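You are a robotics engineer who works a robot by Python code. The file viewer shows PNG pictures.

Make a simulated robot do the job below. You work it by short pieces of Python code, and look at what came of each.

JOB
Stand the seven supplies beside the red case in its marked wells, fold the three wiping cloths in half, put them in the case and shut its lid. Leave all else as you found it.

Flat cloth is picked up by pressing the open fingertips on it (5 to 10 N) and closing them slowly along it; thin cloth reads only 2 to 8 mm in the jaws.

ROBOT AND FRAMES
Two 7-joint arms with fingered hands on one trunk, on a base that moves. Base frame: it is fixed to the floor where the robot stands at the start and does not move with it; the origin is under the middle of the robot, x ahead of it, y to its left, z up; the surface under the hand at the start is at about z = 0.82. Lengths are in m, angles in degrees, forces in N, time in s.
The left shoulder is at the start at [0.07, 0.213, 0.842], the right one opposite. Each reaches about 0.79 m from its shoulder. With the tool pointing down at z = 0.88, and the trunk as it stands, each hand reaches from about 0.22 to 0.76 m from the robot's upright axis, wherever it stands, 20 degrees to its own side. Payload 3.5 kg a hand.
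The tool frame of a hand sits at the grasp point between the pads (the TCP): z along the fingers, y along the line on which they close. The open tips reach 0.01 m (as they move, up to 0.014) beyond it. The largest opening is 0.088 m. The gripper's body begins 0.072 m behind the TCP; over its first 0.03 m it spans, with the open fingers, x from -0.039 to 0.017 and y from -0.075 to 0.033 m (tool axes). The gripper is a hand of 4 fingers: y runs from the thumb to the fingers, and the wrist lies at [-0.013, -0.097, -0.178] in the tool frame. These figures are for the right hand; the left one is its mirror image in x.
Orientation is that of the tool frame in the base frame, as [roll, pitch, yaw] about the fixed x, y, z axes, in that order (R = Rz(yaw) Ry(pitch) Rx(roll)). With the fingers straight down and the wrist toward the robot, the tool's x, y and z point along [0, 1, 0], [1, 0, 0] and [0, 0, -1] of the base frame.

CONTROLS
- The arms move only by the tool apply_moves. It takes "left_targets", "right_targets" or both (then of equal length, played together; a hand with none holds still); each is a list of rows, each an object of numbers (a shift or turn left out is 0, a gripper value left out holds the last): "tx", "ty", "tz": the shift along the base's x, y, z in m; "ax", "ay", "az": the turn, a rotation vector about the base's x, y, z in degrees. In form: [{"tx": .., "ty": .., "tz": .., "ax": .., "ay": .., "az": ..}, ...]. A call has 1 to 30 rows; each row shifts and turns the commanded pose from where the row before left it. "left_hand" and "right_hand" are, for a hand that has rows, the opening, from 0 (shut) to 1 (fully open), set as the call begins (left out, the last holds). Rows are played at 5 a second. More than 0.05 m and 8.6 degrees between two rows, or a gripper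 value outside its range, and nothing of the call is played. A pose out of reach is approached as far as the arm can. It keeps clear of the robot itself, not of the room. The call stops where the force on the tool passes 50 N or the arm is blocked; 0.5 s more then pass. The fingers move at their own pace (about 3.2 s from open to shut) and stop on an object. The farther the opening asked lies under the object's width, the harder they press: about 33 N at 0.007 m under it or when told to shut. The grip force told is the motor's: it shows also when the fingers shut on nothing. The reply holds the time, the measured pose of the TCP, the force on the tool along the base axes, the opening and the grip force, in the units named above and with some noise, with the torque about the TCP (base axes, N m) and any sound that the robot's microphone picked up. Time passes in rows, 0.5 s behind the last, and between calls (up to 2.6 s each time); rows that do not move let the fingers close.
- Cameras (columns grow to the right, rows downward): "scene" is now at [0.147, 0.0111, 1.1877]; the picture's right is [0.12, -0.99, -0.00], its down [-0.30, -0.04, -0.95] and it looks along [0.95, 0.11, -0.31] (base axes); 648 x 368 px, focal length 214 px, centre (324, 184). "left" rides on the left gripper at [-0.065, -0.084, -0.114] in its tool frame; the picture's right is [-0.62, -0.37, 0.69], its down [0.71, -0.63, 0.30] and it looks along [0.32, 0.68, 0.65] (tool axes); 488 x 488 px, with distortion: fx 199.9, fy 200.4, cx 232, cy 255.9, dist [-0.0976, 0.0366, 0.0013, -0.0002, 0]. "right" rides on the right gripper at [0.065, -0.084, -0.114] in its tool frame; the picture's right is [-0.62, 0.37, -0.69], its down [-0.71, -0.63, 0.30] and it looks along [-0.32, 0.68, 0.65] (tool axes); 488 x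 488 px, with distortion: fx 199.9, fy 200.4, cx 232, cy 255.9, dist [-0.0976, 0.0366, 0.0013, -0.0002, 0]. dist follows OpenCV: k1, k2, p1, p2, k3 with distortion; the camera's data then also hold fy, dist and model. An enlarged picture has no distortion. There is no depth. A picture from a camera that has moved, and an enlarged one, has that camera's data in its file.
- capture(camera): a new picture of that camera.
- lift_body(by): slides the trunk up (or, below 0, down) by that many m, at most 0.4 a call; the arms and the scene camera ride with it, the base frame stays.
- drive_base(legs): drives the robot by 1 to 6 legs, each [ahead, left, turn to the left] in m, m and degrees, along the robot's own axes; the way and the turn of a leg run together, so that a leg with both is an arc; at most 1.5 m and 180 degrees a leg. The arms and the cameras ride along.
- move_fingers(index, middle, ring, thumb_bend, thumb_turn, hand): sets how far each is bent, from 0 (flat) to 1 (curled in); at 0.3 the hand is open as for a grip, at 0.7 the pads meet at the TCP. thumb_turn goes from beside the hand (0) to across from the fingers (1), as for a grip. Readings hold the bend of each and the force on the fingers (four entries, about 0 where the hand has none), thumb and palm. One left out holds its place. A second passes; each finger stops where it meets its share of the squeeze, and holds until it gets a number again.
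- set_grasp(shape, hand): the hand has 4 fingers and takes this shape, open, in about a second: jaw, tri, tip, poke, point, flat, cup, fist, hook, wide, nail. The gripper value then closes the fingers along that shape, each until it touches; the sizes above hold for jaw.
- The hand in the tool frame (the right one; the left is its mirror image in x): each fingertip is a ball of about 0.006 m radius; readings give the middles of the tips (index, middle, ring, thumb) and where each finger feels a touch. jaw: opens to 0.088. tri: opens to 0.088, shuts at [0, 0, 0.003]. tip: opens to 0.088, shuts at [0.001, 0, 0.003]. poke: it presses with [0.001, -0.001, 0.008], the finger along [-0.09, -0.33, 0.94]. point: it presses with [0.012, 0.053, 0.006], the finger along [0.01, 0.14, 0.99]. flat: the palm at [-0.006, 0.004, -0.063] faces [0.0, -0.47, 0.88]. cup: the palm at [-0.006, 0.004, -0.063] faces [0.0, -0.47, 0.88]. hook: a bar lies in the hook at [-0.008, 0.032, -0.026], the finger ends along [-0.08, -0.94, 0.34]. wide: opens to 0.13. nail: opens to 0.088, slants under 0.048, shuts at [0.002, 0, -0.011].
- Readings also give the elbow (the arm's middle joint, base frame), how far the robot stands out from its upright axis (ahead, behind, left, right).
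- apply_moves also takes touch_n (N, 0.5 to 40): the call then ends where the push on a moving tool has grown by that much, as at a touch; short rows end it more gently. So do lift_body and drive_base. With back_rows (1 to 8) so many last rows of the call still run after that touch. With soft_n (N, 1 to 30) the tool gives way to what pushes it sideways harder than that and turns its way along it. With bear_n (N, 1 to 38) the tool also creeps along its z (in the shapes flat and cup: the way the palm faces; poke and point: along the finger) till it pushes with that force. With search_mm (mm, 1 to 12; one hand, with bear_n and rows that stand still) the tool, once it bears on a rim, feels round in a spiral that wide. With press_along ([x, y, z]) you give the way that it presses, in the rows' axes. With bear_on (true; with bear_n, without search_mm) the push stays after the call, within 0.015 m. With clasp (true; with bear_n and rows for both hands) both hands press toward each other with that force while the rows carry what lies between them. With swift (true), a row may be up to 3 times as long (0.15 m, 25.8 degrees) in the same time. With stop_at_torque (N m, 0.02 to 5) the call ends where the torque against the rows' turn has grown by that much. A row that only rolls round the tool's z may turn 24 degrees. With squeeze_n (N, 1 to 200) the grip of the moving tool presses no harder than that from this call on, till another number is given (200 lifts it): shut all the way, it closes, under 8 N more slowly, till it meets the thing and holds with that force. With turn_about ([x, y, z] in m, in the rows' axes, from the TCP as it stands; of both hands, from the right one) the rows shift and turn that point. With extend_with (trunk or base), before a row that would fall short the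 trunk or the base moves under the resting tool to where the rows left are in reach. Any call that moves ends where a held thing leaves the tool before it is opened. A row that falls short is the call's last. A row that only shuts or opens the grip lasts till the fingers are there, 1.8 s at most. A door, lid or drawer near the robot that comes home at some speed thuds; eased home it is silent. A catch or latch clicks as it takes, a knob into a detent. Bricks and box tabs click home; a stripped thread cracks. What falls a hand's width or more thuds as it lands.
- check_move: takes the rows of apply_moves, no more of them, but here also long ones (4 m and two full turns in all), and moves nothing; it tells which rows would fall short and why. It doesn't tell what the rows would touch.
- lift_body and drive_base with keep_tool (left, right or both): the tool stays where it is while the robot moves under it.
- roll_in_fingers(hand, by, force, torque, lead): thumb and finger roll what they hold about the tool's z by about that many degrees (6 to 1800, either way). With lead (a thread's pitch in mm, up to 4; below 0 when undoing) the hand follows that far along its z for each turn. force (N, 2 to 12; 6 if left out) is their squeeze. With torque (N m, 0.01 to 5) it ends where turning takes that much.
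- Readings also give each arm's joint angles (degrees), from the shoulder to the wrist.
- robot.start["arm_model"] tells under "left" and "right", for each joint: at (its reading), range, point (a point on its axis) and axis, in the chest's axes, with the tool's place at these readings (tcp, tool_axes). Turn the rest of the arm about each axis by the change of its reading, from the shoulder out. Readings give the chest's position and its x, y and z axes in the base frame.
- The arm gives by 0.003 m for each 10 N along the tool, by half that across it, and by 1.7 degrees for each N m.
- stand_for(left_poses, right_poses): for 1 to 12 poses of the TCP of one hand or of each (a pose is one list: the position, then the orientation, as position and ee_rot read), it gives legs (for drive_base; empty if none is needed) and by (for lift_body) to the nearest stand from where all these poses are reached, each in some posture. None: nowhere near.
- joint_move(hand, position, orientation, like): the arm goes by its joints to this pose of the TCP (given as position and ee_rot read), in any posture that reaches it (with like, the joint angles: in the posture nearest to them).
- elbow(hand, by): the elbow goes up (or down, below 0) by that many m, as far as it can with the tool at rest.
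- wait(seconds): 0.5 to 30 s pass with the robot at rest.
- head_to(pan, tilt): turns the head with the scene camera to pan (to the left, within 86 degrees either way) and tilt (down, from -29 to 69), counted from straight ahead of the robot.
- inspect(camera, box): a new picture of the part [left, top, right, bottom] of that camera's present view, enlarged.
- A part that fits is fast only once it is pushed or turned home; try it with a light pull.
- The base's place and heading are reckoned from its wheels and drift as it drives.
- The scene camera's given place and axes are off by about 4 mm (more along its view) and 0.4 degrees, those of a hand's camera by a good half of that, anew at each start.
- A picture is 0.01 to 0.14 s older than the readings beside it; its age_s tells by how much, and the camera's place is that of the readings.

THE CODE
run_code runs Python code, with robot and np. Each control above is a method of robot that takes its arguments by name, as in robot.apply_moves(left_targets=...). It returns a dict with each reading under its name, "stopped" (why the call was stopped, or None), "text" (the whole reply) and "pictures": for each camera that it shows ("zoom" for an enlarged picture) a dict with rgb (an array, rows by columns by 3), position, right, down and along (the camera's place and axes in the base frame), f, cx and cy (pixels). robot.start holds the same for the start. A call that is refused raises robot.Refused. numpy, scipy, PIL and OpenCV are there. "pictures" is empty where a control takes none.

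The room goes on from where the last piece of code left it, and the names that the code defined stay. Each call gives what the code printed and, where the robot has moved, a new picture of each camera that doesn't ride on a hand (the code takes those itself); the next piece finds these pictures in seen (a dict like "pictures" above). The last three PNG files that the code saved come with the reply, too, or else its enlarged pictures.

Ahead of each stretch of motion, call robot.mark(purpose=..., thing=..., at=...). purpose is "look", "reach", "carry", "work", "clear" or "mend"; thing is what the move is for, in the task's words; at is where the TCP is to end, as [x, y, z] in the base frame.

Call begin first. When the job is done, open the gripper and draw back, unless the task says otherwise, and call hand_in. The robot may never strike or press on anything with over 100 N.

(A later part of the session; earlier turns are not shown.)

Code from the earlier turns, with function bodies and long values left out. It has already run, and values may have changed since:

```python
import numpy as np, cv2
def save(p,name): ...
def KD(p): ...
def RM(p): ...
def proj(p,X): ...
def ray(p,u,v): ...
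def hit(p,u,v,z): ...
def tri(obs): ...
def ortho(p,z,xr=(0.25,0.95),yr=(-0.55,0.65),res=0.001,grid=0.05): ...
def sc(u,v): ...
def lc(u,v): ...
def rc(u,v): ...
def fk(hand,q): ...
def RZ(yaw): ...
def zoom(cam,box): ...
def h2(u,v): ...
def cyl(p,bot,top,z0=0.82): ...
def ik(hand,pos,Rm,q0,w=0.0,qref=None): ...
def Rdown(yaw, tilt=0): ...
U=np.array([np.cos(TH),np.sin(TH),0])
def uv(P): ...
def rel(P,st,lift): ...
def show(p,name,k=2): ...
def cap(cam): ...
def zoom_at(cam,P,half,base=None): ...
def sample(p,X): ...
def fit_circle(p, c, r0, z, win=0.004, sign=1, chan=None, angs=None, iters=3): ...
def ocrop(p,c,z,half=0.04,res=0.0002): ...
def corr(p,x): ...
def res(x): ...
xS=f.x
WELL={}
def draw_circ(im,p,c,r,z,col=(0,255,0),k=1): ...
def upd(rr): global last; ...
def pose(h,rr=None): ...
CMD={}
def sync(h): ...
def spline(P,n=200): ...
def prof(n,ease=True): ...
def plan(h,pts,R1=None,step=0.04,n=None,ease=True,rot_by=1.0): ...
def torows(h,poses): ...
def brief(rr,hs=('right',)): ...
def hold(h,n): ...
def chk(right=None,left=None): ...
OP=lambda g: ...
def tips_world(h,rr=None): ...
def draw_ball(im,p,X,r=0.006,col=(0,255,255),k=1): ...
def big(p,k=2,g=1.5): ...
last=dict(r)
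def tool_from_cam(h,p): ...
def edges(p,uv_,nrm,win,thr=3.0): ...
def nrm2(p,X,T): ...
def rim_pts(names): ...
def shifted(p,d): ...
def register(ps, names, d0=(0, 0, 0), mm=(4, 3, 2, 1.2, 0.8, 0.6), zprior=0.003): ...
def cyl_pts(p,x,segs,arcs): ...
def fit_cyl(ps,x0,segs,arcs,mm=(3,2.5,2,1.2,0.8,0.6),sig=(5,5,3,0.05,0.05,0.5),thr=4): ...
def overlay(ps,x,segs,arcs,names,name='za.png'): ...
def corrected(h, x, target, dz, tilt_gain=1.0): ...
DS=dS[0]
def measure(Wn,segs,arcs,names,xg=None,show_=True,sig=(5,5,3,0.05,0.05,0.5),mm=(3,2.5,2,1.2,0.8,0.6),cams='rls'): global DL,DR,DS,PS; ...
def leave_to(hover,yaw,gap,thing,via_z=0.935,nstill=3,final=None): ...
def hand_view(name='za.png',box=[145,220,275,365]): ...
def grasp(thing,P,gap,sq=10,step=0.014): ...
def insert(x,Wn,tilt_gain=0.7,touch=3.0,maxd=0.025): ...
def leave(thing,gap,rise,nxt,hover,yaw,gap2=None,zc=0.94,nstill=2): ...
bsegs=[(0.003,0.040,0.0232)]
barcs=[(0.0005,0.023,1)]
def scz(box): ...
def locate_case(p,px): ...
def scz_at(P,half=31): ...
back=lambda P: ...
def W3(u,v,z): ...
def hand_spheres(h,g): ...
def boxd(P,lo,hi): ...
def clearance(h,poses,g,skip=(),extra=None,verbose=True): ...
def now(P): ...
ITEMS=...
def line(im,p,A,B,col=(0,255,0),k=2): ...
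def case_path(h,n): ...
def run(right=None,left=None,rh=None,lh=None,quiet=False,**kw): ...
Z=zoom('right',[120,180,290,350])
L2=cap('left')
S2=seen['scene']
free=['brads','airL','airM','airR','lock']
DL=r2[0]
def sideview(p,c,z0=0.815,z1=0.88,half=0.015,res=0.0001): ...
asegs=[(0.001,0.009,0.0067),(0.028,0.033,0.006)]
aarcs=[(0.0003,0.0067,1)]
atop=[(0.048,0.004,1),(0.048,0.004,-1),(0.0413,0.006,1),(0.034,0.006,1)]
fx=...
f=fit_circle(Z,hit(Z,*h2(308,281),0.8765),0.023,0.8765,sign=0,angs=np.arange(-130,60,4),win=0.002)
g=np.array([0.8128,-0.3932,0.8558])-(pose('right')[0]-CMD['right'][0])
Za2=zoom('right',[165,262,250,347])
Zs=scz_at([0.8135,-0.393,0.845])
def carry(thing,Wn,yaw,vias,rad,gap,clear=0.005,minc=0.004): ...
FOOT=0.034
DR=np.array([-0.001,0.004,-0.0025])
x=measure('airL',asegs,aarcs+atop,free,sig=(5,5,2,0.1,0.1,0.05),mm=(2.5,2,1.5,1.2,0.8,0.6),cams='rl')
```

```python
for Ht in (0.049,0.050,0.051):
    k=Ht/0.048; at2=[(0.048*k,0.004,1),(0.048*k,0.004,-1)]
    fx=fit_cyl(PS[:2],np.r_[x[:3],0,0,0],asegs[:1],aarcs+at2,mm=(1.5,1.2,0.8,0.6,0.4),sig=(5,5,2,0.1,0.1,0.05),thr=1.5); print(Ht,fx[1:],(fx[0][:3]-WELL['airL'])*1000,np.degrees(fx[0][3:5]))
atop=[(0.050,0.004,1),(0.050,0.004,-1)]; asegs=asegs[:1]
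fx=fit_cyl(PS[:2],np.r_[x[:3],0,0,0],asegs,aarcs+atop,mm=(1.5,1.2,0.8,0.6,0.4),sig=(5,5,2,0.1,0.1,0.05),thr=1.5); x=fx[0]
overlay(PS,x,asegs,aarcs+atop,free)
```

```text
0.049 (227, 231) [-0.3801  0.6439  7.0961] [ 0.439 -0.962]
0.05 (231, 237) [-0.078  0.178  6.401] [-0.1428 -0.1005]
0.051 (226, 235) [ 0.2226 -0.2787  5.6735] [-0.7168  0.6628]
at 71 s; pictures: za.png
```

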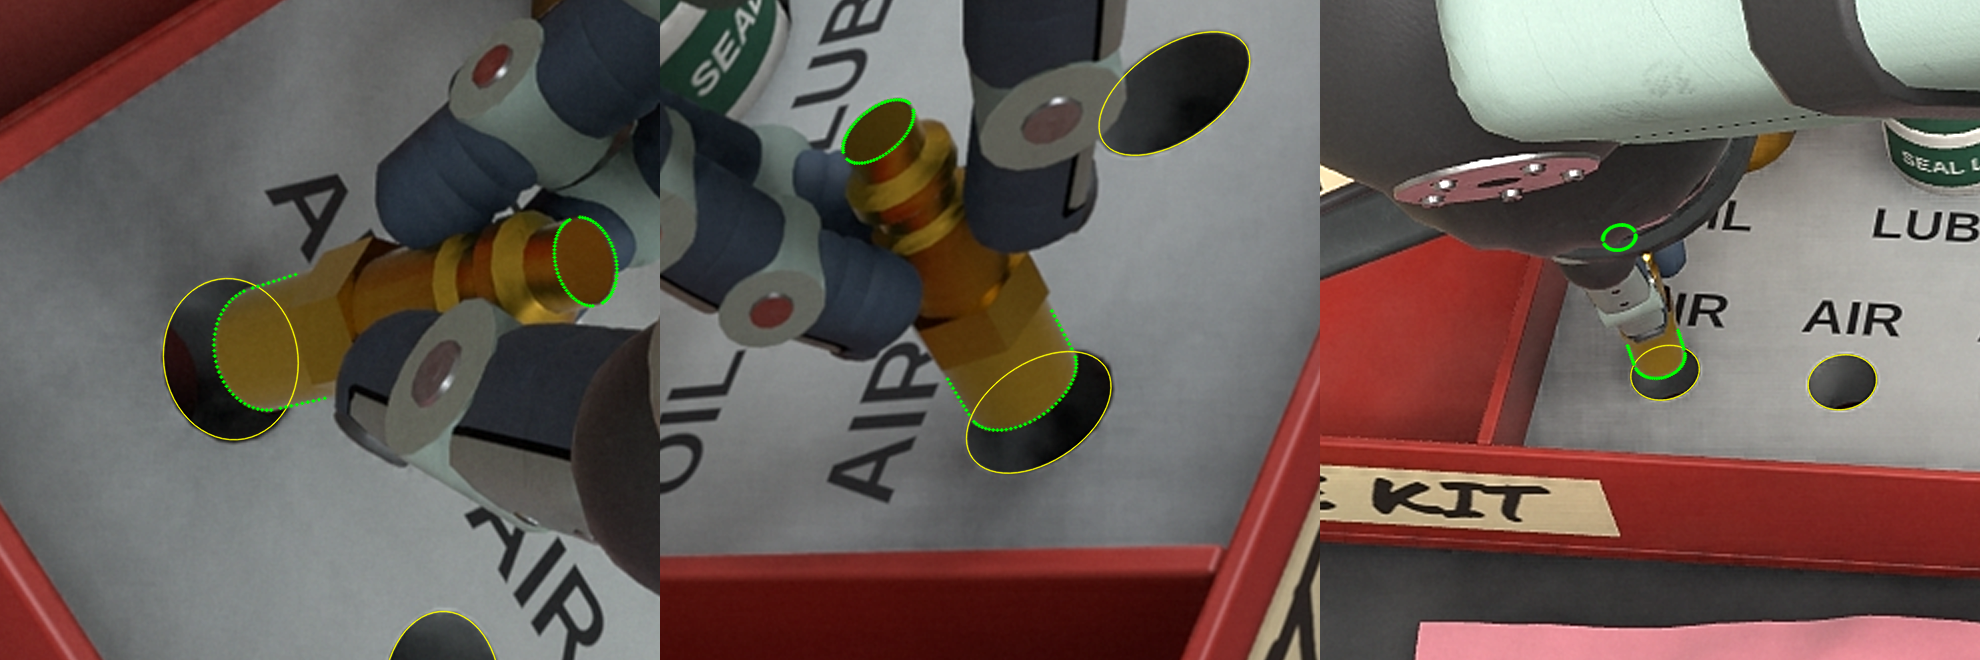

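```python
FOOT=0.0325; INH=np.array([0,0.0003,0.0325])
dep=insert(x,'airL',tilt_gain=0,touch=2.5,maxd=0.021)
clearance('right',hold('right',1),0.02)
show(big(zoom_at('left',WELL['airL']+[0,0,0.012],45,L2)),'za.png',1)
```

```text
t 72.5 stopped None
  right [0.7372, 0.0318, 0.8658] [179.9, 0.1, 89.9] F [0.2, 0.0, 0.5] gap 0.0041 grip 5.8 ff [2.7, 3.9, 0.0, 0.0, 6.1, 0.1] elbow [0.5081, -0.1599, 1.2069]
  > right joints allow a turn about the tool's z of: [10.0, -120.0]
depth mm 20.7
right clearance mm (row): {'plate': (4, 0), 'front': (7, 0), 'div': (15, 0), 'oil': (19, 0)}
at 73 s; pictures: scene, za.png
```

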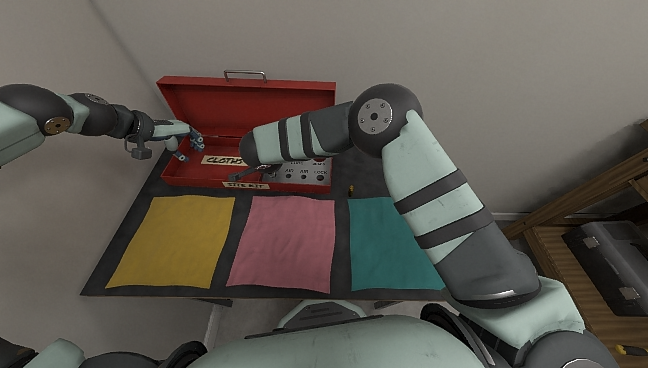

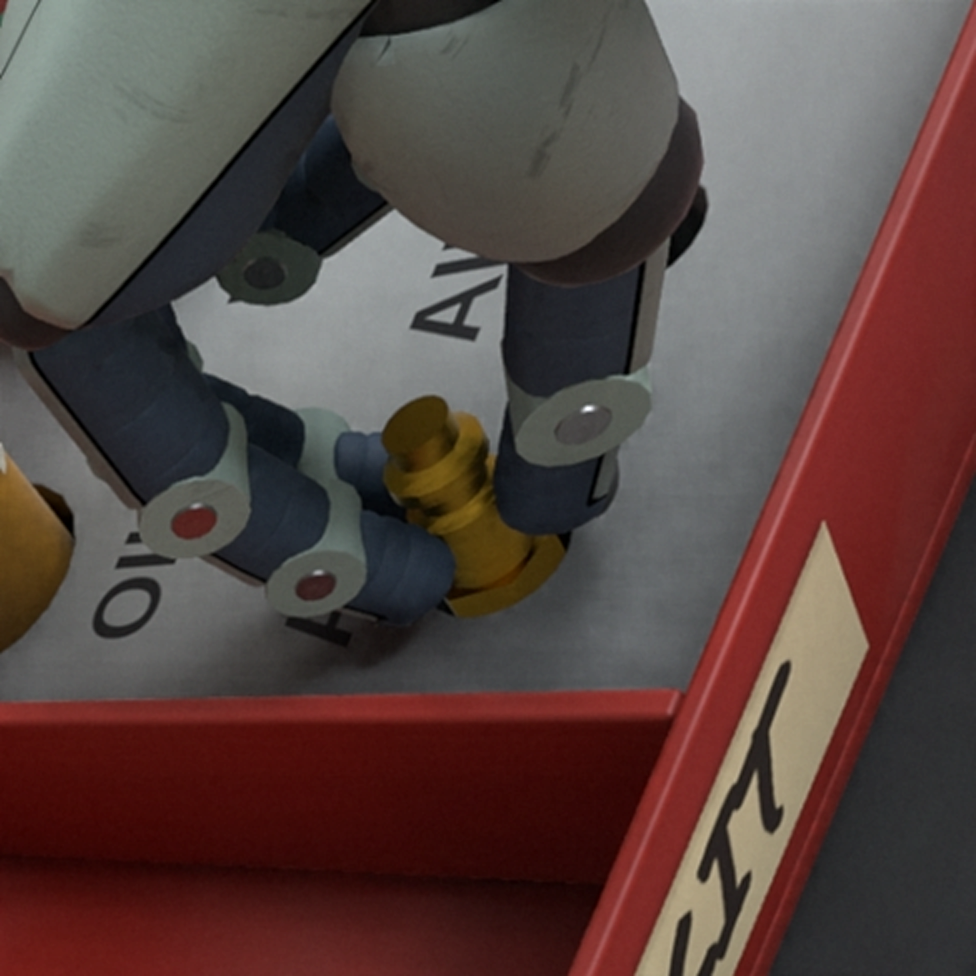

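```python
pt,Rt=tool_from_cam('right',Z)
for n,(a,b) in dict(PIP=(759,349),DIP=(642,426),MCP=(960,330)).items():
    d=Rt.T@ray(Z,*h2(a,b)); o=Rt.T@(Z['position']-pt); t=(0.0135-o[0])/d[0]; print(n,o+t*d)
ITEMS['airL']=(WELL['airL'],0.007,0.880)
a3=np.array([0.8615,-0.4005])
sv=CMD['right']
for yaw in (-12,-30,-40,-50):
    CMD['right']=(np.r_[a3,0.89],Rdown(yaw)); clearance('right',[(np.r_[a3,0.855],Rdown(yaw))],0.022,skip=('air3','table'))
    CMD['right']=sv
    print(yaw,robot.check_move(right_targets=torows('right',[(np.array([0.75,-0.3,0.93]),Rdown(yaw/2)),(np.r_[a3,0.89],Rdown(yaw)),(np.r_[a3,0.855],Rdown(yaw))]))['text'].split('\n')[0])
```

```text
PIP [ 0.0135  0.0378 -0.0271]
DIP [ 0.0135  0.0303 -0.0071]
MCP [ 0.0135  0.019  -0.0635]
right clearance mm (row): {'wallB': (2, 0), 'brads': (24, 0)}
-12 every row is in reach
right clearance mm (row): {'wallB': (2, 0), 'brads': (16, 0)}
-30 every row is in reach
right clearance mm (row): {'wallB': (3, 0), 'brads': (11, 0)}
-40 every row is in reach
right clearance mm (row): {'wallB': (5, 0), 'brads': (8, 0)}
-50 every row is in reach
at 73 s; pictures: scene
```

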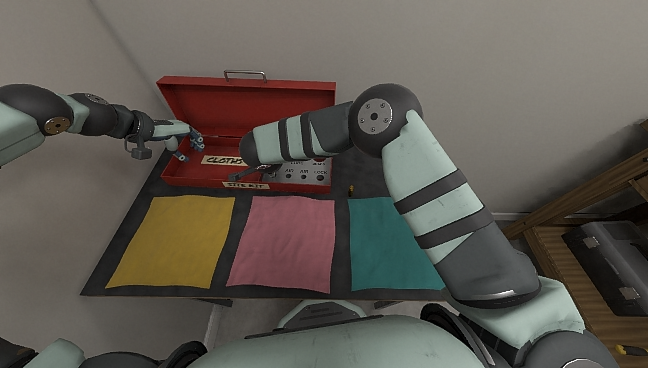

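```python
def leave(thing,gap,rise,nxt,vias,hover,Rm,gap2=None,nstill=2,minc=0.004,skip=(),at=None):
    p0,R0_=CMD['right']
    up=plan('right',[p0+[0,0,rise]],ease=False,n=int(np.ceil(rise/0.016)))
    CMD['right']=up[-1]
    try:
        pl_=plan('right',vias+[hover],Rm); c=clearance('right',pl_,gap2 or gap,skip=skip)
    finally: CMD['right']=(p0,R0_)
    t=robot.check_move(right_targets=torows('right',(up[-1:]+pl_)[:30]))['text']
    if 'every row is in reach' not in t or c<minc: print(t); raise RuntimeError('not moved')
    robot.mark(purpose='clear',thing=thing,at=list(p0+[0,0,rise]))
    rr=run(right=hold('right',nstill)+up,rh=OP(gap),quiet=True)
    if np.linalg.norm(rr['right_wrist_force'])>3: raise RuntimeError('force after release')
    robot.mark(purpose='reach',thing=nxt,at=list(at if at is not None else np.array(hover)-[0,0,0.035]))
    return run(right=pl_,rh=OP(gap2 or gap))
rr=leave('air fitting',0.022,0.032,'air fitting',[[0.728,0.0,0.915],[0.72,-0.15,0.92],[0.80,-0.37,0.915]],np.r_[a3-0.005*U[:2],0.890],Rdown(-15,5))
def fit_air(P,Ht=0.050):
    Za2=zoom('right',[165,262,250,347])
    fx=fit_cyl([Za2],np.r_[P[:2],0.8225,0,0,0],asegs,aarcs+atop,mm=(2.5,2,1.5,1.2,0.8,0.6,0.5),sig=(5,5,3,0.001,0.001,0.05),thr=1.5); print(fx)
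    overlay([Za2,scz_at(np.r_[P[:2],0.845])],fx[0],asegs,aarcs+atop,[])
    return fx[0]
xa=fit_air(np.array([0.8612,-0.4005]))
```

```text
right clearance mm (row): {'wallB': (10, 15), 'airL': (11, 0), 'air3': (14, 15), 'front': (25, 0), 'brads': (27, 15), 'oil': (29, 0), 'div': (29, 0)}
t 78.7 stopped None
  right [0.8575, -0.4001, 0.8899] [175.0, 0.2, 75.1] F [0.3, 0.0, 0.2] gap 0.0203 grip 0.0 ff [0.1, 0.0, 0.0, 0.0, 0.0, 0.0] elbow [0.4839, -0.3911, 1.1851]
  > right joints allow a turn about the tool's z of: [40.0, -60.0]
(array([ 0.8614, -0.4026,  0.8208,  0.0003,  0.0004,  0.0001]), 120, 123)
at 79 s; pictures: scene, za.png
```

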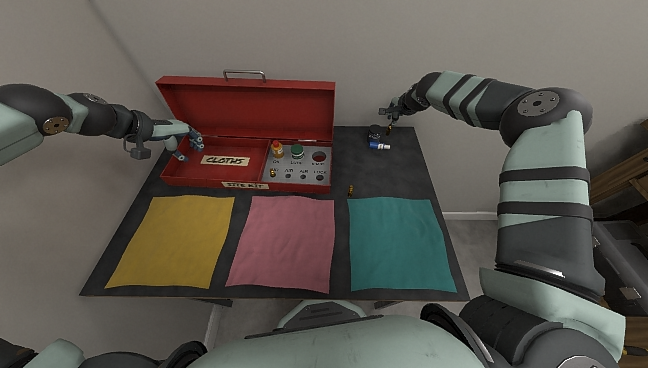

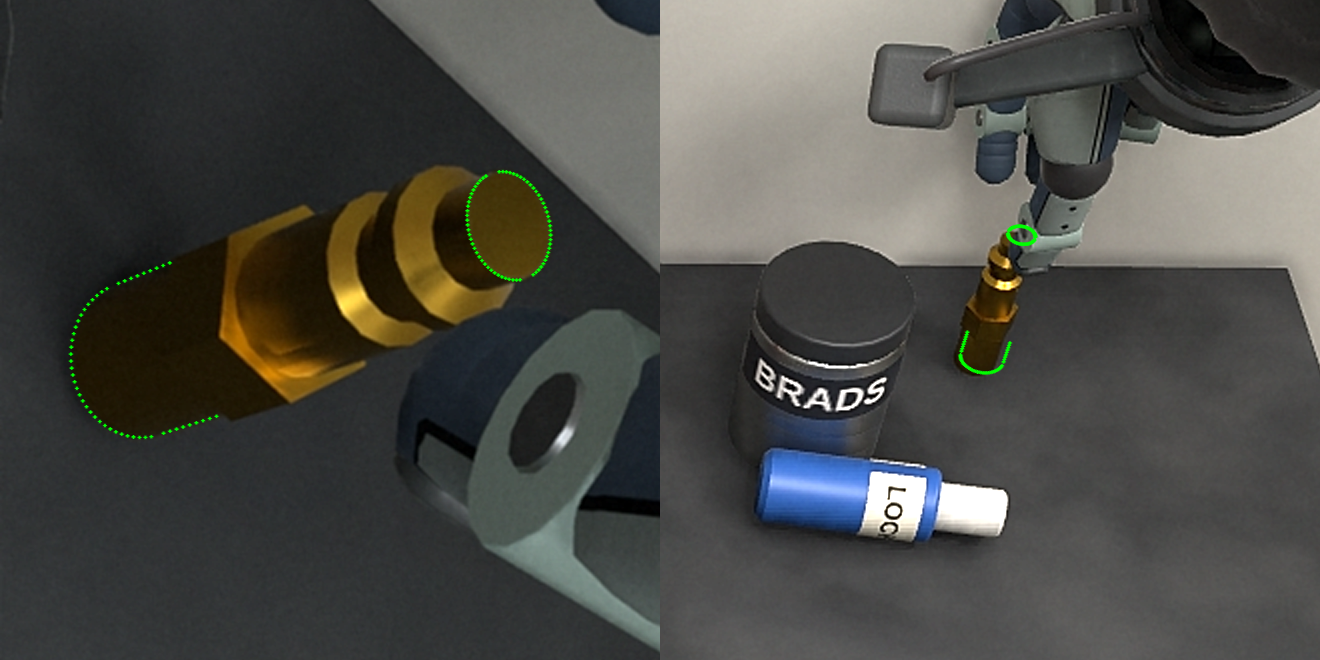

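```python
def carry(thing,Wn,Rm,vias,rad,gap,clear=0.005,minc=0.004,skip=()):
    p0,R0_=CMD['right']; W=WELL[Wn]; T=W-DR+[0,0,clear]-Rm@INH
    d=T-np.array(vias[-1]); d[2]=0; dn=d/np.linalg.norm(d)
    pts=vias+[T-dn*0.004+[0,0,0.018],T]
    pl_=plan('right',pts,Rm,rot_by=0.85)
    held=[(*(INH*(1-rad/np.linalg.norm(INH))),rad),(0,0,0,rad)]
    c=clearance('right',pl_,gap,skip=('table','plate')+tuple(skip),extra=held)
    t=robot.check_move(right_targets=torows('right',pl_))['text']
    if 'every row is in reach' not in t or c<minc: print(t); raise RuntimeError('not moved')
    robot.mark(purpose='carry',thing=thing,at=list(T-[0,0,clear+0.022]))
    return run(right=pl_)
g=np.array([0.861,-0.4024,0.8545])-(pose('right')[0]-CMD['right'][0])
rr=grasp('air fitting',g,0.020,sq=6,step=0.012)
assert np.linalg.norm(rr['right_wrist_force'])<3 and rr['right_finger_gap']>0.002
del ITEMS['air3']
pt,Rt=pose('right'); INH=Rt.T@(xa[:3]-pt); print(INH); FOOT=INH[2]
p0=CMD['right'][0]
rr=carry('air fitting','airM',Rdown(-3,5),[p0+[-0.002,0,0.03],[0.81,-0.39,0.92],[0.72,-0.18,0.927],[0.716,-0.06,0.922]],0.008,0.008,minc=0.003)
free=['brads','airM','airR','lock']
x=measure('airM',asegs,aarcs+atop,free,sig=(5,5,2,0.1,0.1,0.05),mm=(2,1.5,1.2,0.8,0.6,0.4),cams='rl')
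```

```text
t 81.7 stopped None
  right [0.8602, -0.402, 0.8533] [175.0, 0.3, 75.1] F [0.5, -0.1, -0.1] gap 0.0032 grip 6.2 ff [2.9, 4.4, 0.0, 0.0, 6.5, 0.1] elbow [0.492, -0.3879, 1.164]
  > right joints allow a turn about the tool's z of: [50.0, -50.0]
[[0.0084, 0.0076, 0.0038], [-0.0072, 0.0087, 0.0044], [-0.0209, -0.0069, -0.0505], [0.0002, -0.0084, 0.0035]]
[-0.0001 -0.0016  0.0325]
right clearance mm (row): {'wallB': (10, 0), 'rightw': (22, 10), 'brads': (24, 0), 'front': (25, 15)}
t 85.3 stopped None
  right [0.7235, -0.0137, 0.891] [174.9, 0.2, 86.8] F [0.2, -0.2, -0.4] gap 0.0031 grip 6.1 ff [2.7, 4.3, 0.0, 0.0, 6.7, 0.0] elbow [0.5032, -0.1968, 1.2362]
  > right joints allow a turn about the tool's z of: [30.0, -160.0]
reg (array([-0.0019,  0.0042, -0.0029]), 139, 147) (array([-0.0025, -0.0027, -0.0019]), 43, 55) (array([ 0.0005, -0.    , -0.0003]), 99, 103)
inl (130, 140) offset mm [ 0.93 -0.31  4.77] tilt [-1.48  1.31] dr 0.13 in hand [-0.0002 -0.0008  0.0324]
at 85 s; pictures: scene, za.png
```

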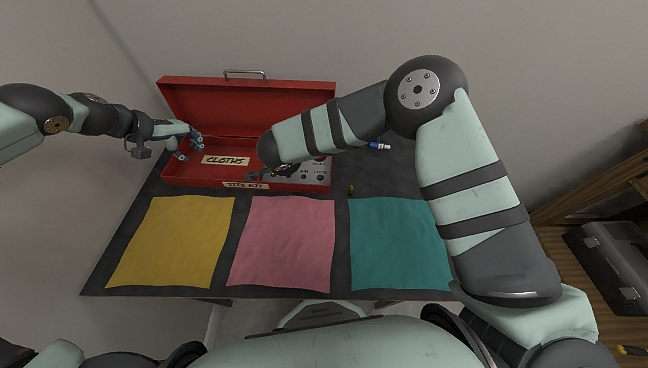

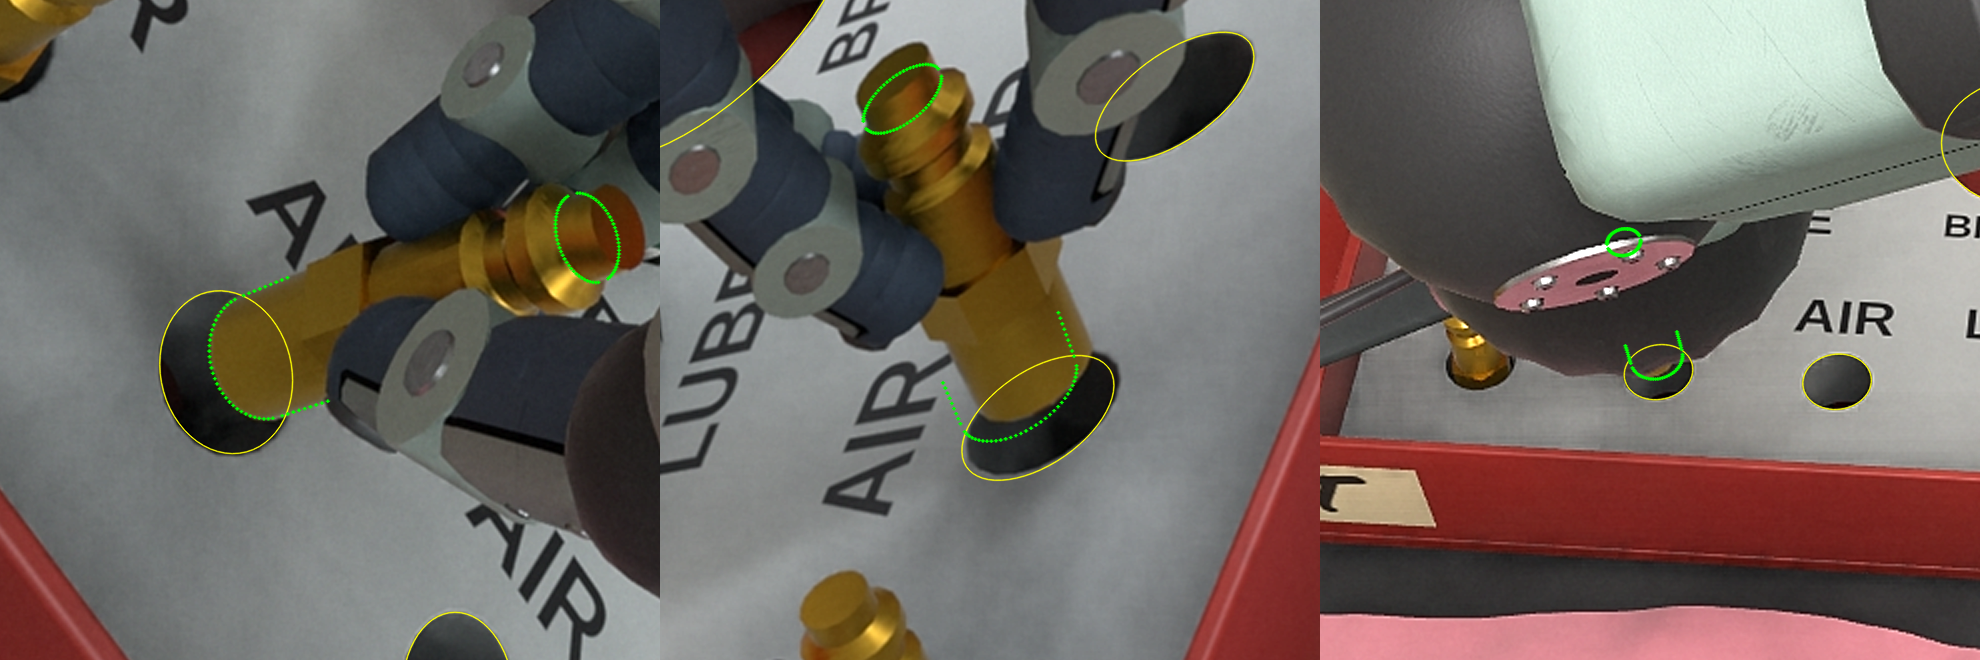

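```python
DL_fix=np.array([-0.003,0.0012,0.0011])
def measure(Wn,segs,arcs,names,cams='rl',sig=(5,5,2,0.1,0.1,0.05),mm=(1.5,1.2,0.8,0.6,0.4),ax0=(0,0),boxR=[150,235,260,355]):
    global DL,DS,DR,PS
    W=WELL[Wn]
    a=zoom('right',boxR); b=zoom('right',[40,150,270,400])
    l=zoom_at('left',W+[0,0,0.012],45,L2); s_=corr(zoom_at('scene',W+[0,0,0.012],31,S2),xS)
    r1=register([a,b],names,d0=DR,mm=(3,2,1.2,0.8,0.6)); r2=register([l],names,d0=DL_fix,mm=(1.2,0.8,0.6),zprior=0.0002); r3=register([s_],names,d0=DS,mm=(1.2,0.8,0.6),zprior=0.0002)
    DR,DL=r1[0],r2[0]; print('reg',r1,r2,r3)
    PS=[shifted(a,DR),shifted(l,DL),shifted(s_,r3[0])]
    p,Rm=pose('right'); best=None
    for tx,ty in ((0,0),(0.05,0),(-0.05,0),(0,0.05),(0,-0.05),(0.1,0)):
        foot=p+DR+Rm@INH-np.array([tx,ty,0])*np.linalg.norm(INH)
        fx=fit_cyl([q for q,c in zip(PS,'rls') if c in cams],np.r_[foot,ax0[0]+tx,ax0[1]+ty,0],segs,arcs,sig=sig,mm=mm,thr=2)
        if best is None or fx[1]>best[1]: best=fx
    x=best[0]
    print('inl',best[1:],'offset mm',((x[:3]-W)*1000).round(2),'tilt',np.degrees(x[3:5]).round(2),'dr',round(x[5]*1000,2),'in hand',Rm.T@(x[:3]-p-DR))
    overlay(PS,x,segs,arcs,names)
    return x
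x=measure('airM',asegs,aarcs+atop,free)
```

```text
reg (array([-0.0019,  0.0042, -0.0029]), 138, 146) (array([-0.003 ,  0.0009,  0.0011]), 46, 55) (array([ 0.0005, -0.    , -0.0003]), 98, 103)
inl (148, 162) offset mm [-0.12 -2.79  4.26] tilt [0.46 3.4 ] dr 0.14 in hand [-0.0027 -0.0018  0.0328]
at 85 s; pictures: za.png
```

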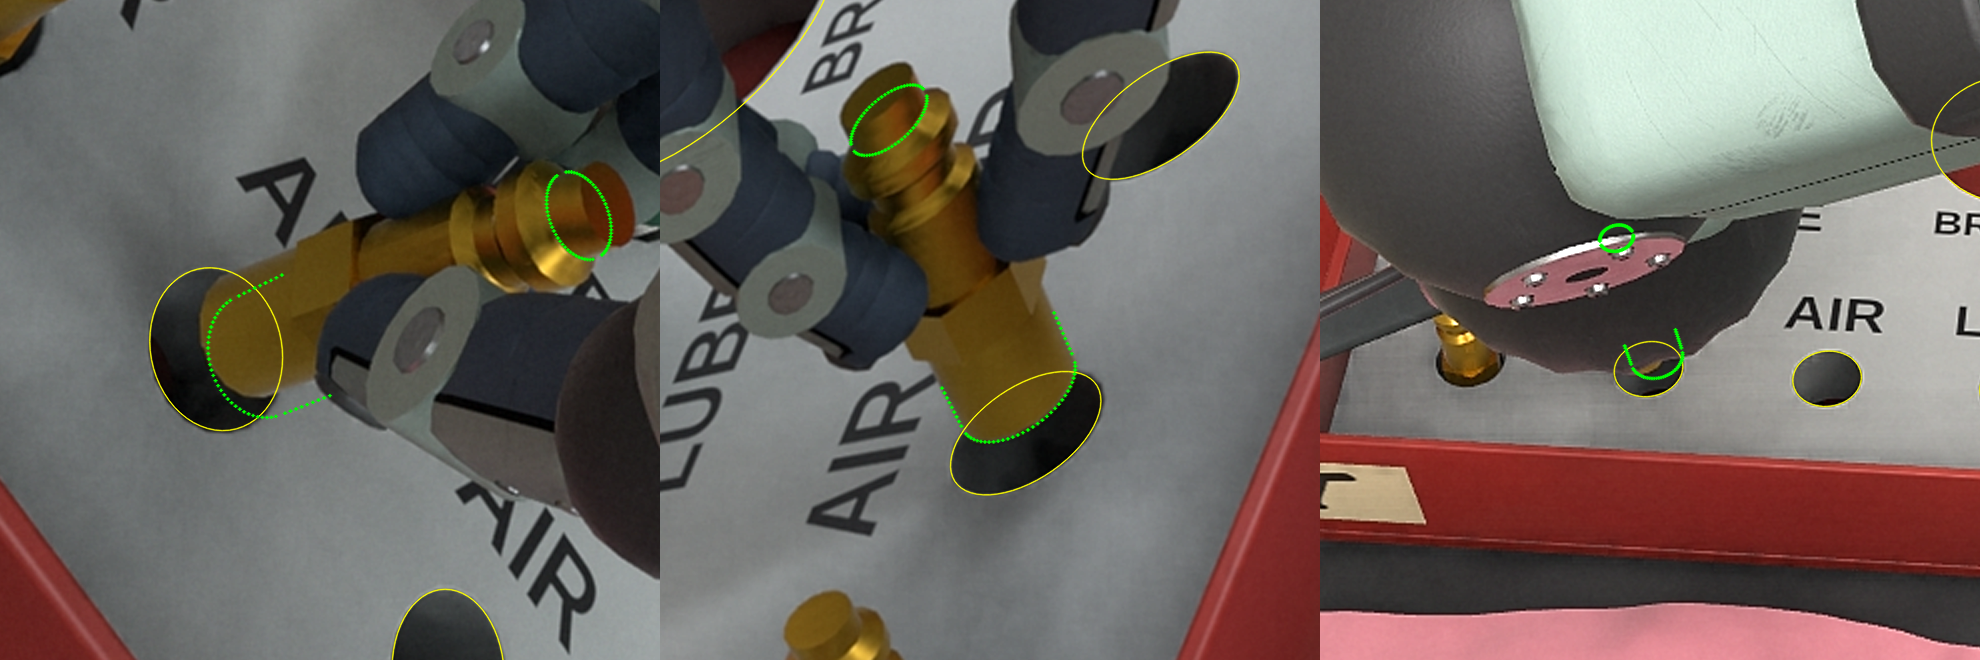

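```python
def tilepx(p,x,a,b,k=2,hw=330):
    c=(proj(p,x[:3]+[0,0,0.012])[0]+.5)*k; H,Wd=p['rgb'].shape[:2]; H*=k; Wd*=k
    l=int(np.clip(c[0]-hw,0,Wd-2*hw)); t=int(np.clip(c[1]-hw,0,H-2*hw)); return (p,*h2(a+l,b+t))
T,e=tri([tilepx(PS[0],x,610,204),tilepx(PS[1],x,219,94)]); F,e2=tri([tilepx(PS[0],x,247,335),tilepx(PS[1],x,359,390)])
print((T-WELL['airM'])*1000,e,(F-WELL['airM'])*1000,e2)
ax=(T-F)/(T-F)[2]
fx=fit_cyl(PS[:2],np.r_[T-ax*0.05,ax[0],ax[1],0],asegs,aarcs+atop,mm=(1.0,0.8,0.6,0.4),sig=(5,5,2,0.1,0.1,0.05),thr=2); x=fx[0]
print(fx[1:],(x[:3]-WELL['airM'])*1000,np.degrees(x[3:5]),pose('right')[1].T@(x[:3]-pose('right')[0]-DR))
overlay(PS,x,asegs,aarcs+atop,free)
```

```text
[ 0.0189  0.3758 58.0761] [0.0001, 0.0001] [-2.1548  1.9706  9.1465] [0.0002, 0.0002]
(223, 236) [-1.493   1.5326  7.9496] [ 2.0633 -1.4747] [ 0.0015 -0.003   0.029 ]
at 85 s; pictures: za.png
```

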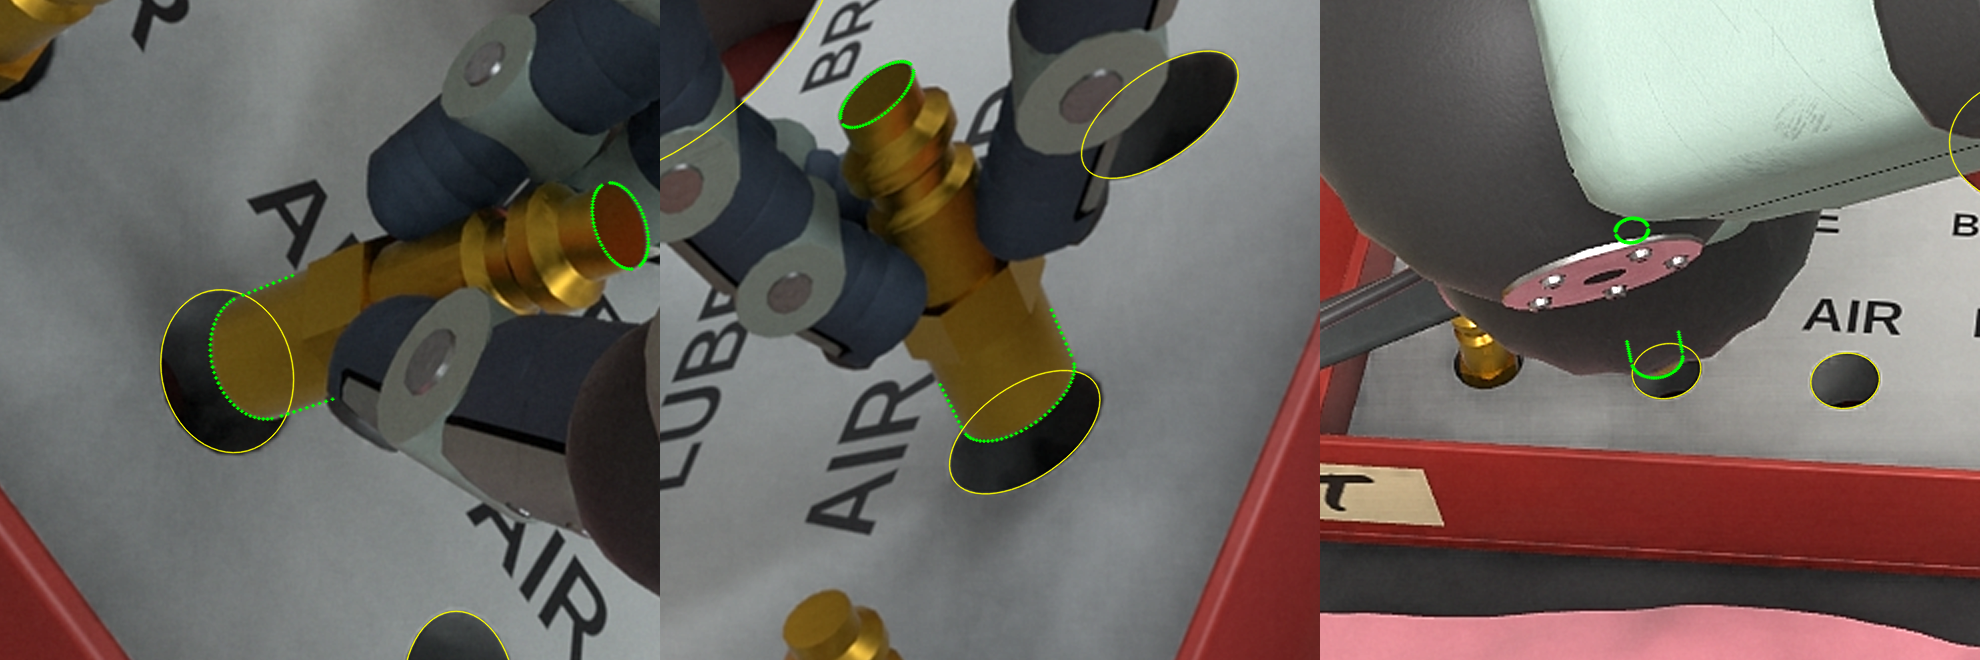

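```python
FOOT=0.029
dep=insert(x,'airM',tilt_gain=0.6,touch=2.5,maxd=0.0175)
show(big(zoom_at('left',WELL['airM']+[0,0,0.012],45,L2)),'za.png',1)
```

```text
t 87.0 stopped None
  right [0.7247, -0.0146, 0.8653] [173.5, 0.9, 86.9] F [0.4, 0.3, -0.4] gap 0.0032 grip 5.8 ff [2.5, 4.4, 0.1, 0.1, 6.4, 0.0] elbow [0.5089, -0.1892, 1.22]
  > right joints allow a turn about the tool's z of: [30.0, -160.0]
depth mm 17.8
at 87 s; pictures: scene, za.png
```

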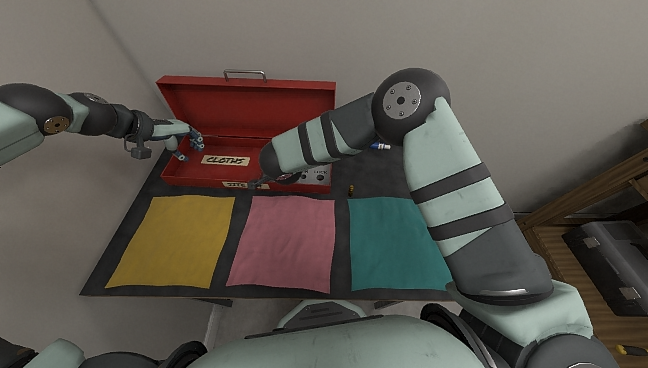

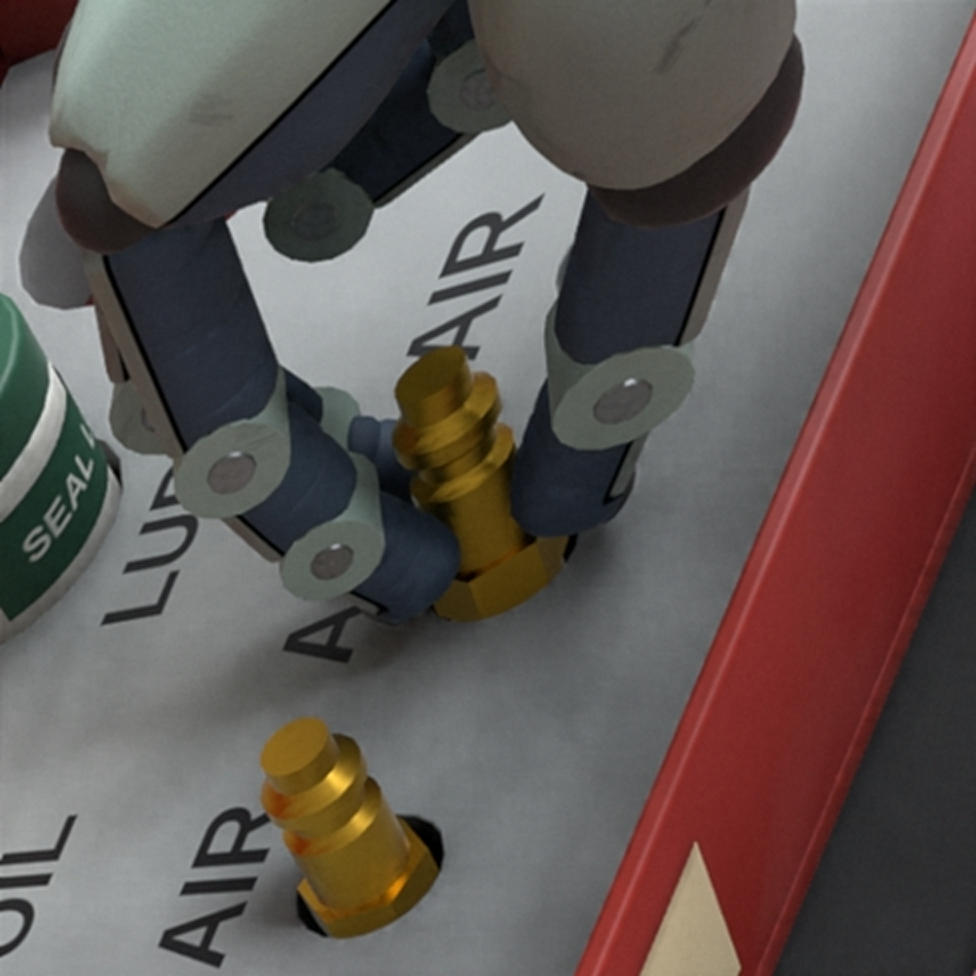

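```python
ITEMS['airM']=(WELL['airM'],0.007,0.880)
rr=leave('air fitting',0.022,0.032,'brads jar',[[0.718,-0.045,0.915],[0.725,-0.17,0.925],[0.815,-0.315,0.92]],[0.8425,-0.336,0.897],Rdown(-12),gap2=0.060,at=[0.8435,-0.336,0.863])
Z=zoom('right',[145,220,275,365]); Zs=scz_at([0.8435,-0.336,0.85])
for zt in (0.8745,0.8765,0.8785):
    f=fit_circle(Z,[0.8435,-0.336],0.0232,zt,sign=0,angs=np.arange(-140,50,4),win=0.003); print(f)
f=fit_circle(Z,[0.8435,-0.336],0.0232,0.877,sign=0,angs=np.arange(-140,50,4),win=0.003)
im=big(Z,2,2.2); draw_circ(im,Z,f[0],f[1],0.877,k=2); draw_circ(im,Z,f[0],f[1],0.8225,(255,0,255),k=2)
for X in tips_world('right')[[0,1,3]]: draw_ball(im,Z,X,k=2)
show(im,'za.png',1)
show(scz([240,135,346,195]),'zb.png',2)
```

```text
right clearance mm (row): {'front': (13, 0), 'brads': (13, 12), 'lube': (20, 0), 'airM': (23, 0), 'wallB': (23, 12)}
t 92.5 stopped None
  right [0.8433, -0.3363, 0.8964] [179.7, 0.2, 77.8] F [0.1, 0.1, 0.2] gap 0.0621 grip 0.1 ff [0.0, 0.0, 0.1, 0.0, 0.0, 0.0] elbow [0.4909, -0.367, 1.2029]
  > right joints allow a turn about the tool's z of: [50.0, -70.0]
(array([ 0.8471, -0.3393,  0.8745]), np.float64(0.020914407258543814), 0.2585757519948592, 48)
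(array([ 0.8433, -0.3395,  0.8765]), np.float64(0.023553316267670613), 0.16116714500749585, 48)
(array([ 0.8422, -0.3382,  0.8785]), np.float64(0.02332127083600755), 0.17359372641537024, 48)
at 93 s; pictures: scene, za.png, zb.png
```

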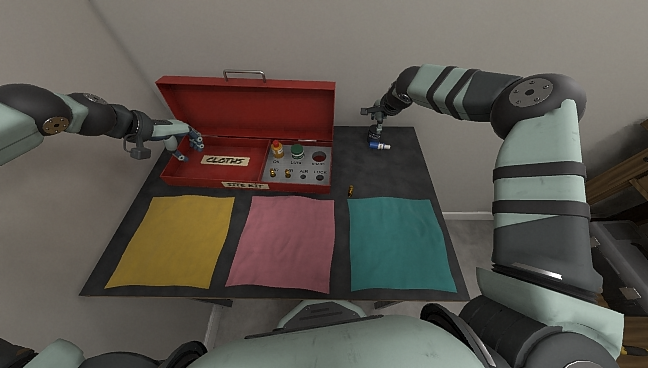

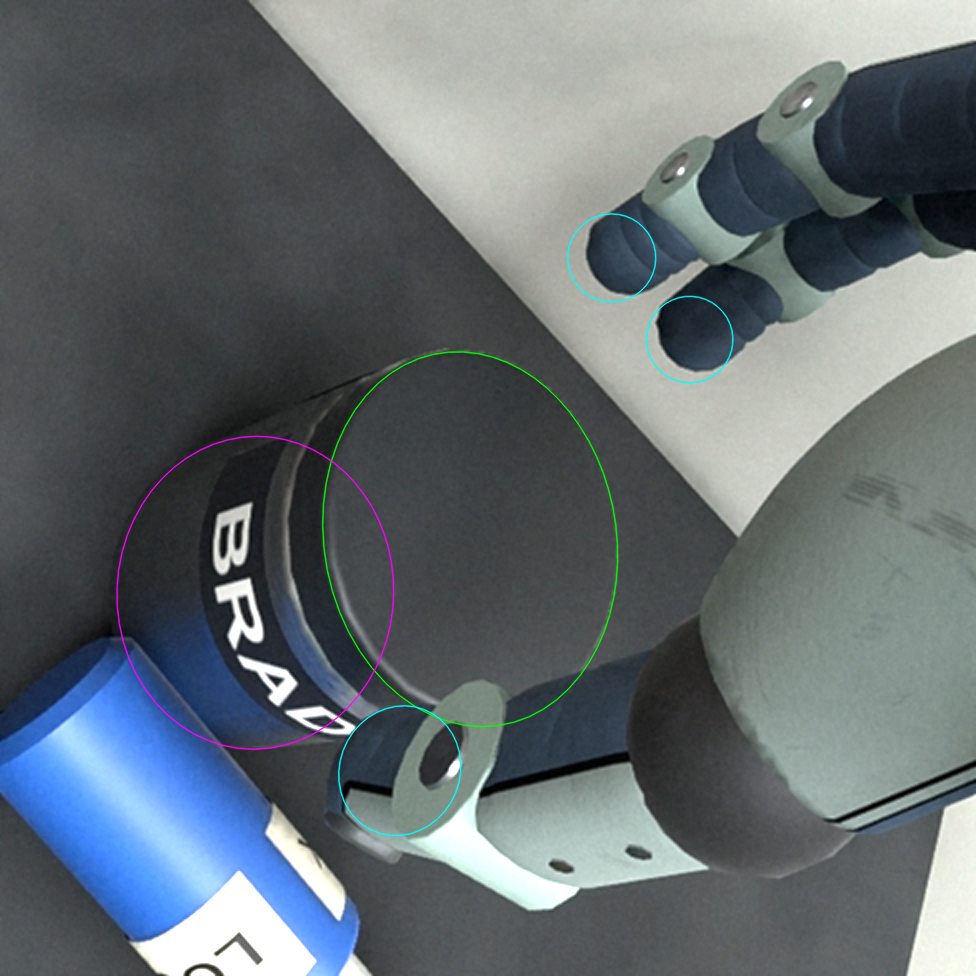

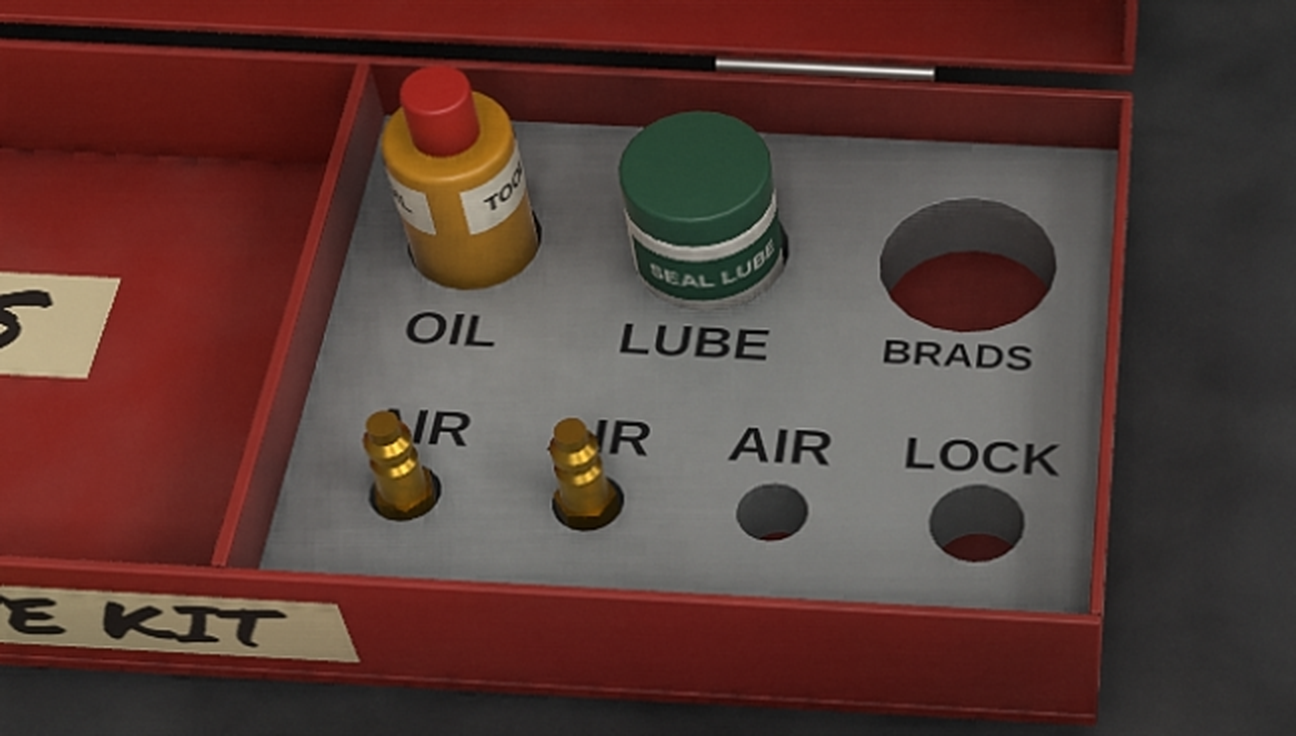

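```python
g=np.array([0.8425,-0.3386,0.8635])-(pose('right')[0]-CMD['right'][0])
rr=grasp('brads jar',g,0.058,sq=12,step=0.012)
del ITEMS['brads']
ITEMS['lockA']=((0.803,-0.325),0.012,0.842); ITEMS['lockB']=((0.795,-0.36),0.012,0.842)
FOOT=0.0415; INH=np.array([0,0,0.0415])
sv=CMD['right']
for yaw in (-15,0,12):
    for gap in (0.042,0.054):
        T=WELL['brads']+[0,0,0.005+FOOT]; CMD['right']=(T+[0,0,0.02],Rdown(yaw)); print(yaw,gap,end=' ')
        clearance('right',[(T,Rdown(yaw)),(T-[0,0,0.027],Rdown(yaw))],gap,skip=('plate','table'))
CMD['right']=sv
```

```text
t 95.8 stopped None
  right [0.8425, -0.3383, 0.8636] [179.6, 0.3, 77.8] F [-0.3, -0.5, 0.0] gap 0.0376 grip 12.3 ff [6.0, 5.5, 0.0, 0.1, 11.7, 0.0] elbow [0.4959, -0.368, 1.186]
  > right joints allow a turn about the tool's z of: [50.0, -70.0]
[[0.0072, 0.0237, 0.0036], [-0.0067, 0.0241, 0.0034], [-0.021, -0.0051, -0.053], [-0.0001, -0.0278, 0.0045]]
-15 0.042 right clearance mm (row): {'lid': (3, 1), 'backw': (7, 1), 'rightw': (9, 1)}
-15 0.054 right clearance mm (row): {'lid': (-1, 1), 'backw': (5, 1), 'rightw': (9, 1)}
0 0.042 right clearance mm (row): {'lid': (-2, 1), 'backw': (5, 1), 'rightw': (17, 1)}
0 0.054 right clearance mm (row): {'lid': (-5, 1), 'backw': (0, 1), 'rightw': (19, 1)}
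12 0.042 right clearance mm (row): {'lid': (-3, 1), 'backw': (4, 1), 'rightw': (17, 1), 'lube': (26, 1)}
12 0.054 right clearance mm (row): {'lid': (-6, 1), 'backw': (-2, 1), 'rightw': (16, 1), 'lube': (27, 1)}
at 96 s; pictures: scene
```

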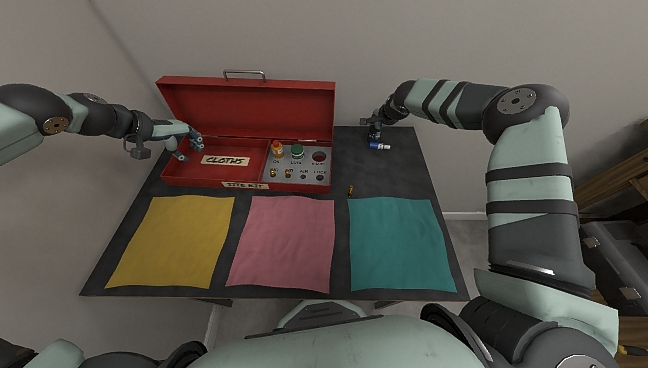

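```python
def hand_spheres(h,g):
    S=[]; tri_=last[h+'_shape']=='tri'
    for x in ((0.007,-0.008) if tri_ else (0.006,-0.009,-0.023)):
        S+=[(x,g/2+0.006,0.003,0.0065),(x,g/2*0.85+0.018,-0.008,0.007),(x,g/2*0.6+0.0295,-0.027,0.008),(x,g/2*0.3+0.025,-0.047,0.01)]
    for x in (0.007,-0.008,-0.023): S+=[(x,0.02,-0.067,0.014)]
    if tri_: S+=[(-0.024,0.008,-0.034,0.009),(-0.022,-0.006,-0.048,0.009)]
    S+=[(0,-g/2-0.006,0.003,0.008),(0,-g/2*0.7-0.02,-0.018,0.011),(0,-g/2*0.35-0.028,-0.04,0.012),(0,-0.035,-0.062,0.018),
        (-0.011,-0.02,-0.095,0.032),(-0.013,-0.05,-0.12,0.04),(-0.013,-0.07,-0.145,0.047),(-0.013,-0.097,-0.178,0.055),(0.069,-0.093,-0.122,0.022)]
    S=np.array(S)
    if h=='left': S[:,0]*=-1
    return S
p0=CMD['right'][0]
rr=carry('brads jar','brads',Rdown(-15),[p0+[0,0,0.03],[0.80,-0.315,0.928],[0.745,-0.22,0.932],[0.752,-0.135,0.93]],0.0233,0.04)
bsegs=[(0.003,0.036,0.0232)]; barcs=[(0.0005,0.023,1)]
x=measure('brads',bsegs,barcs,['brads','airR','lock'],cams='rls',mm=(2.5,1.5,1.2,0.8,0.6,0.4),sig=(5,5,2,0.05,0.05,0.2))
```

```text
right clearance mm (row): {'lid': (3, 11), 'lockA': (6, 0), 'rightw': (13, 11), 'lockB': (17, 0), 'backw': (20, 11), 'lube': (30, 11)}
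every row is in reach
right fingertips at the last pose, as now bent (base frame): [[0.808, -0.124, 0.896], [0.805, -0.138, 0.897], [0.773, -0.144, 0.953], [0.756, -0.118, 0.896]]
Traceback (most recent call last):
  File "code51", line 14, in <module>
    rr=carry('brads jar','brads',Rdown(-15),[p0+[0,0,0.03],[0.80,-0.315,0.928],[0.745,-0.22,0.932],[0.752,-0.135,0.93]],0.0233,0.04)
  File "code45", line 10, in carry
    if 'every row is in reach' not in t or c<minc: print(t); raise RuntimeError('not moved')
                                                             ^^^^^^^^^^^^^^^^^^^^^^^^^^^^^^^
RuntimeError: not moved
at 96 s; pictures: scene
```

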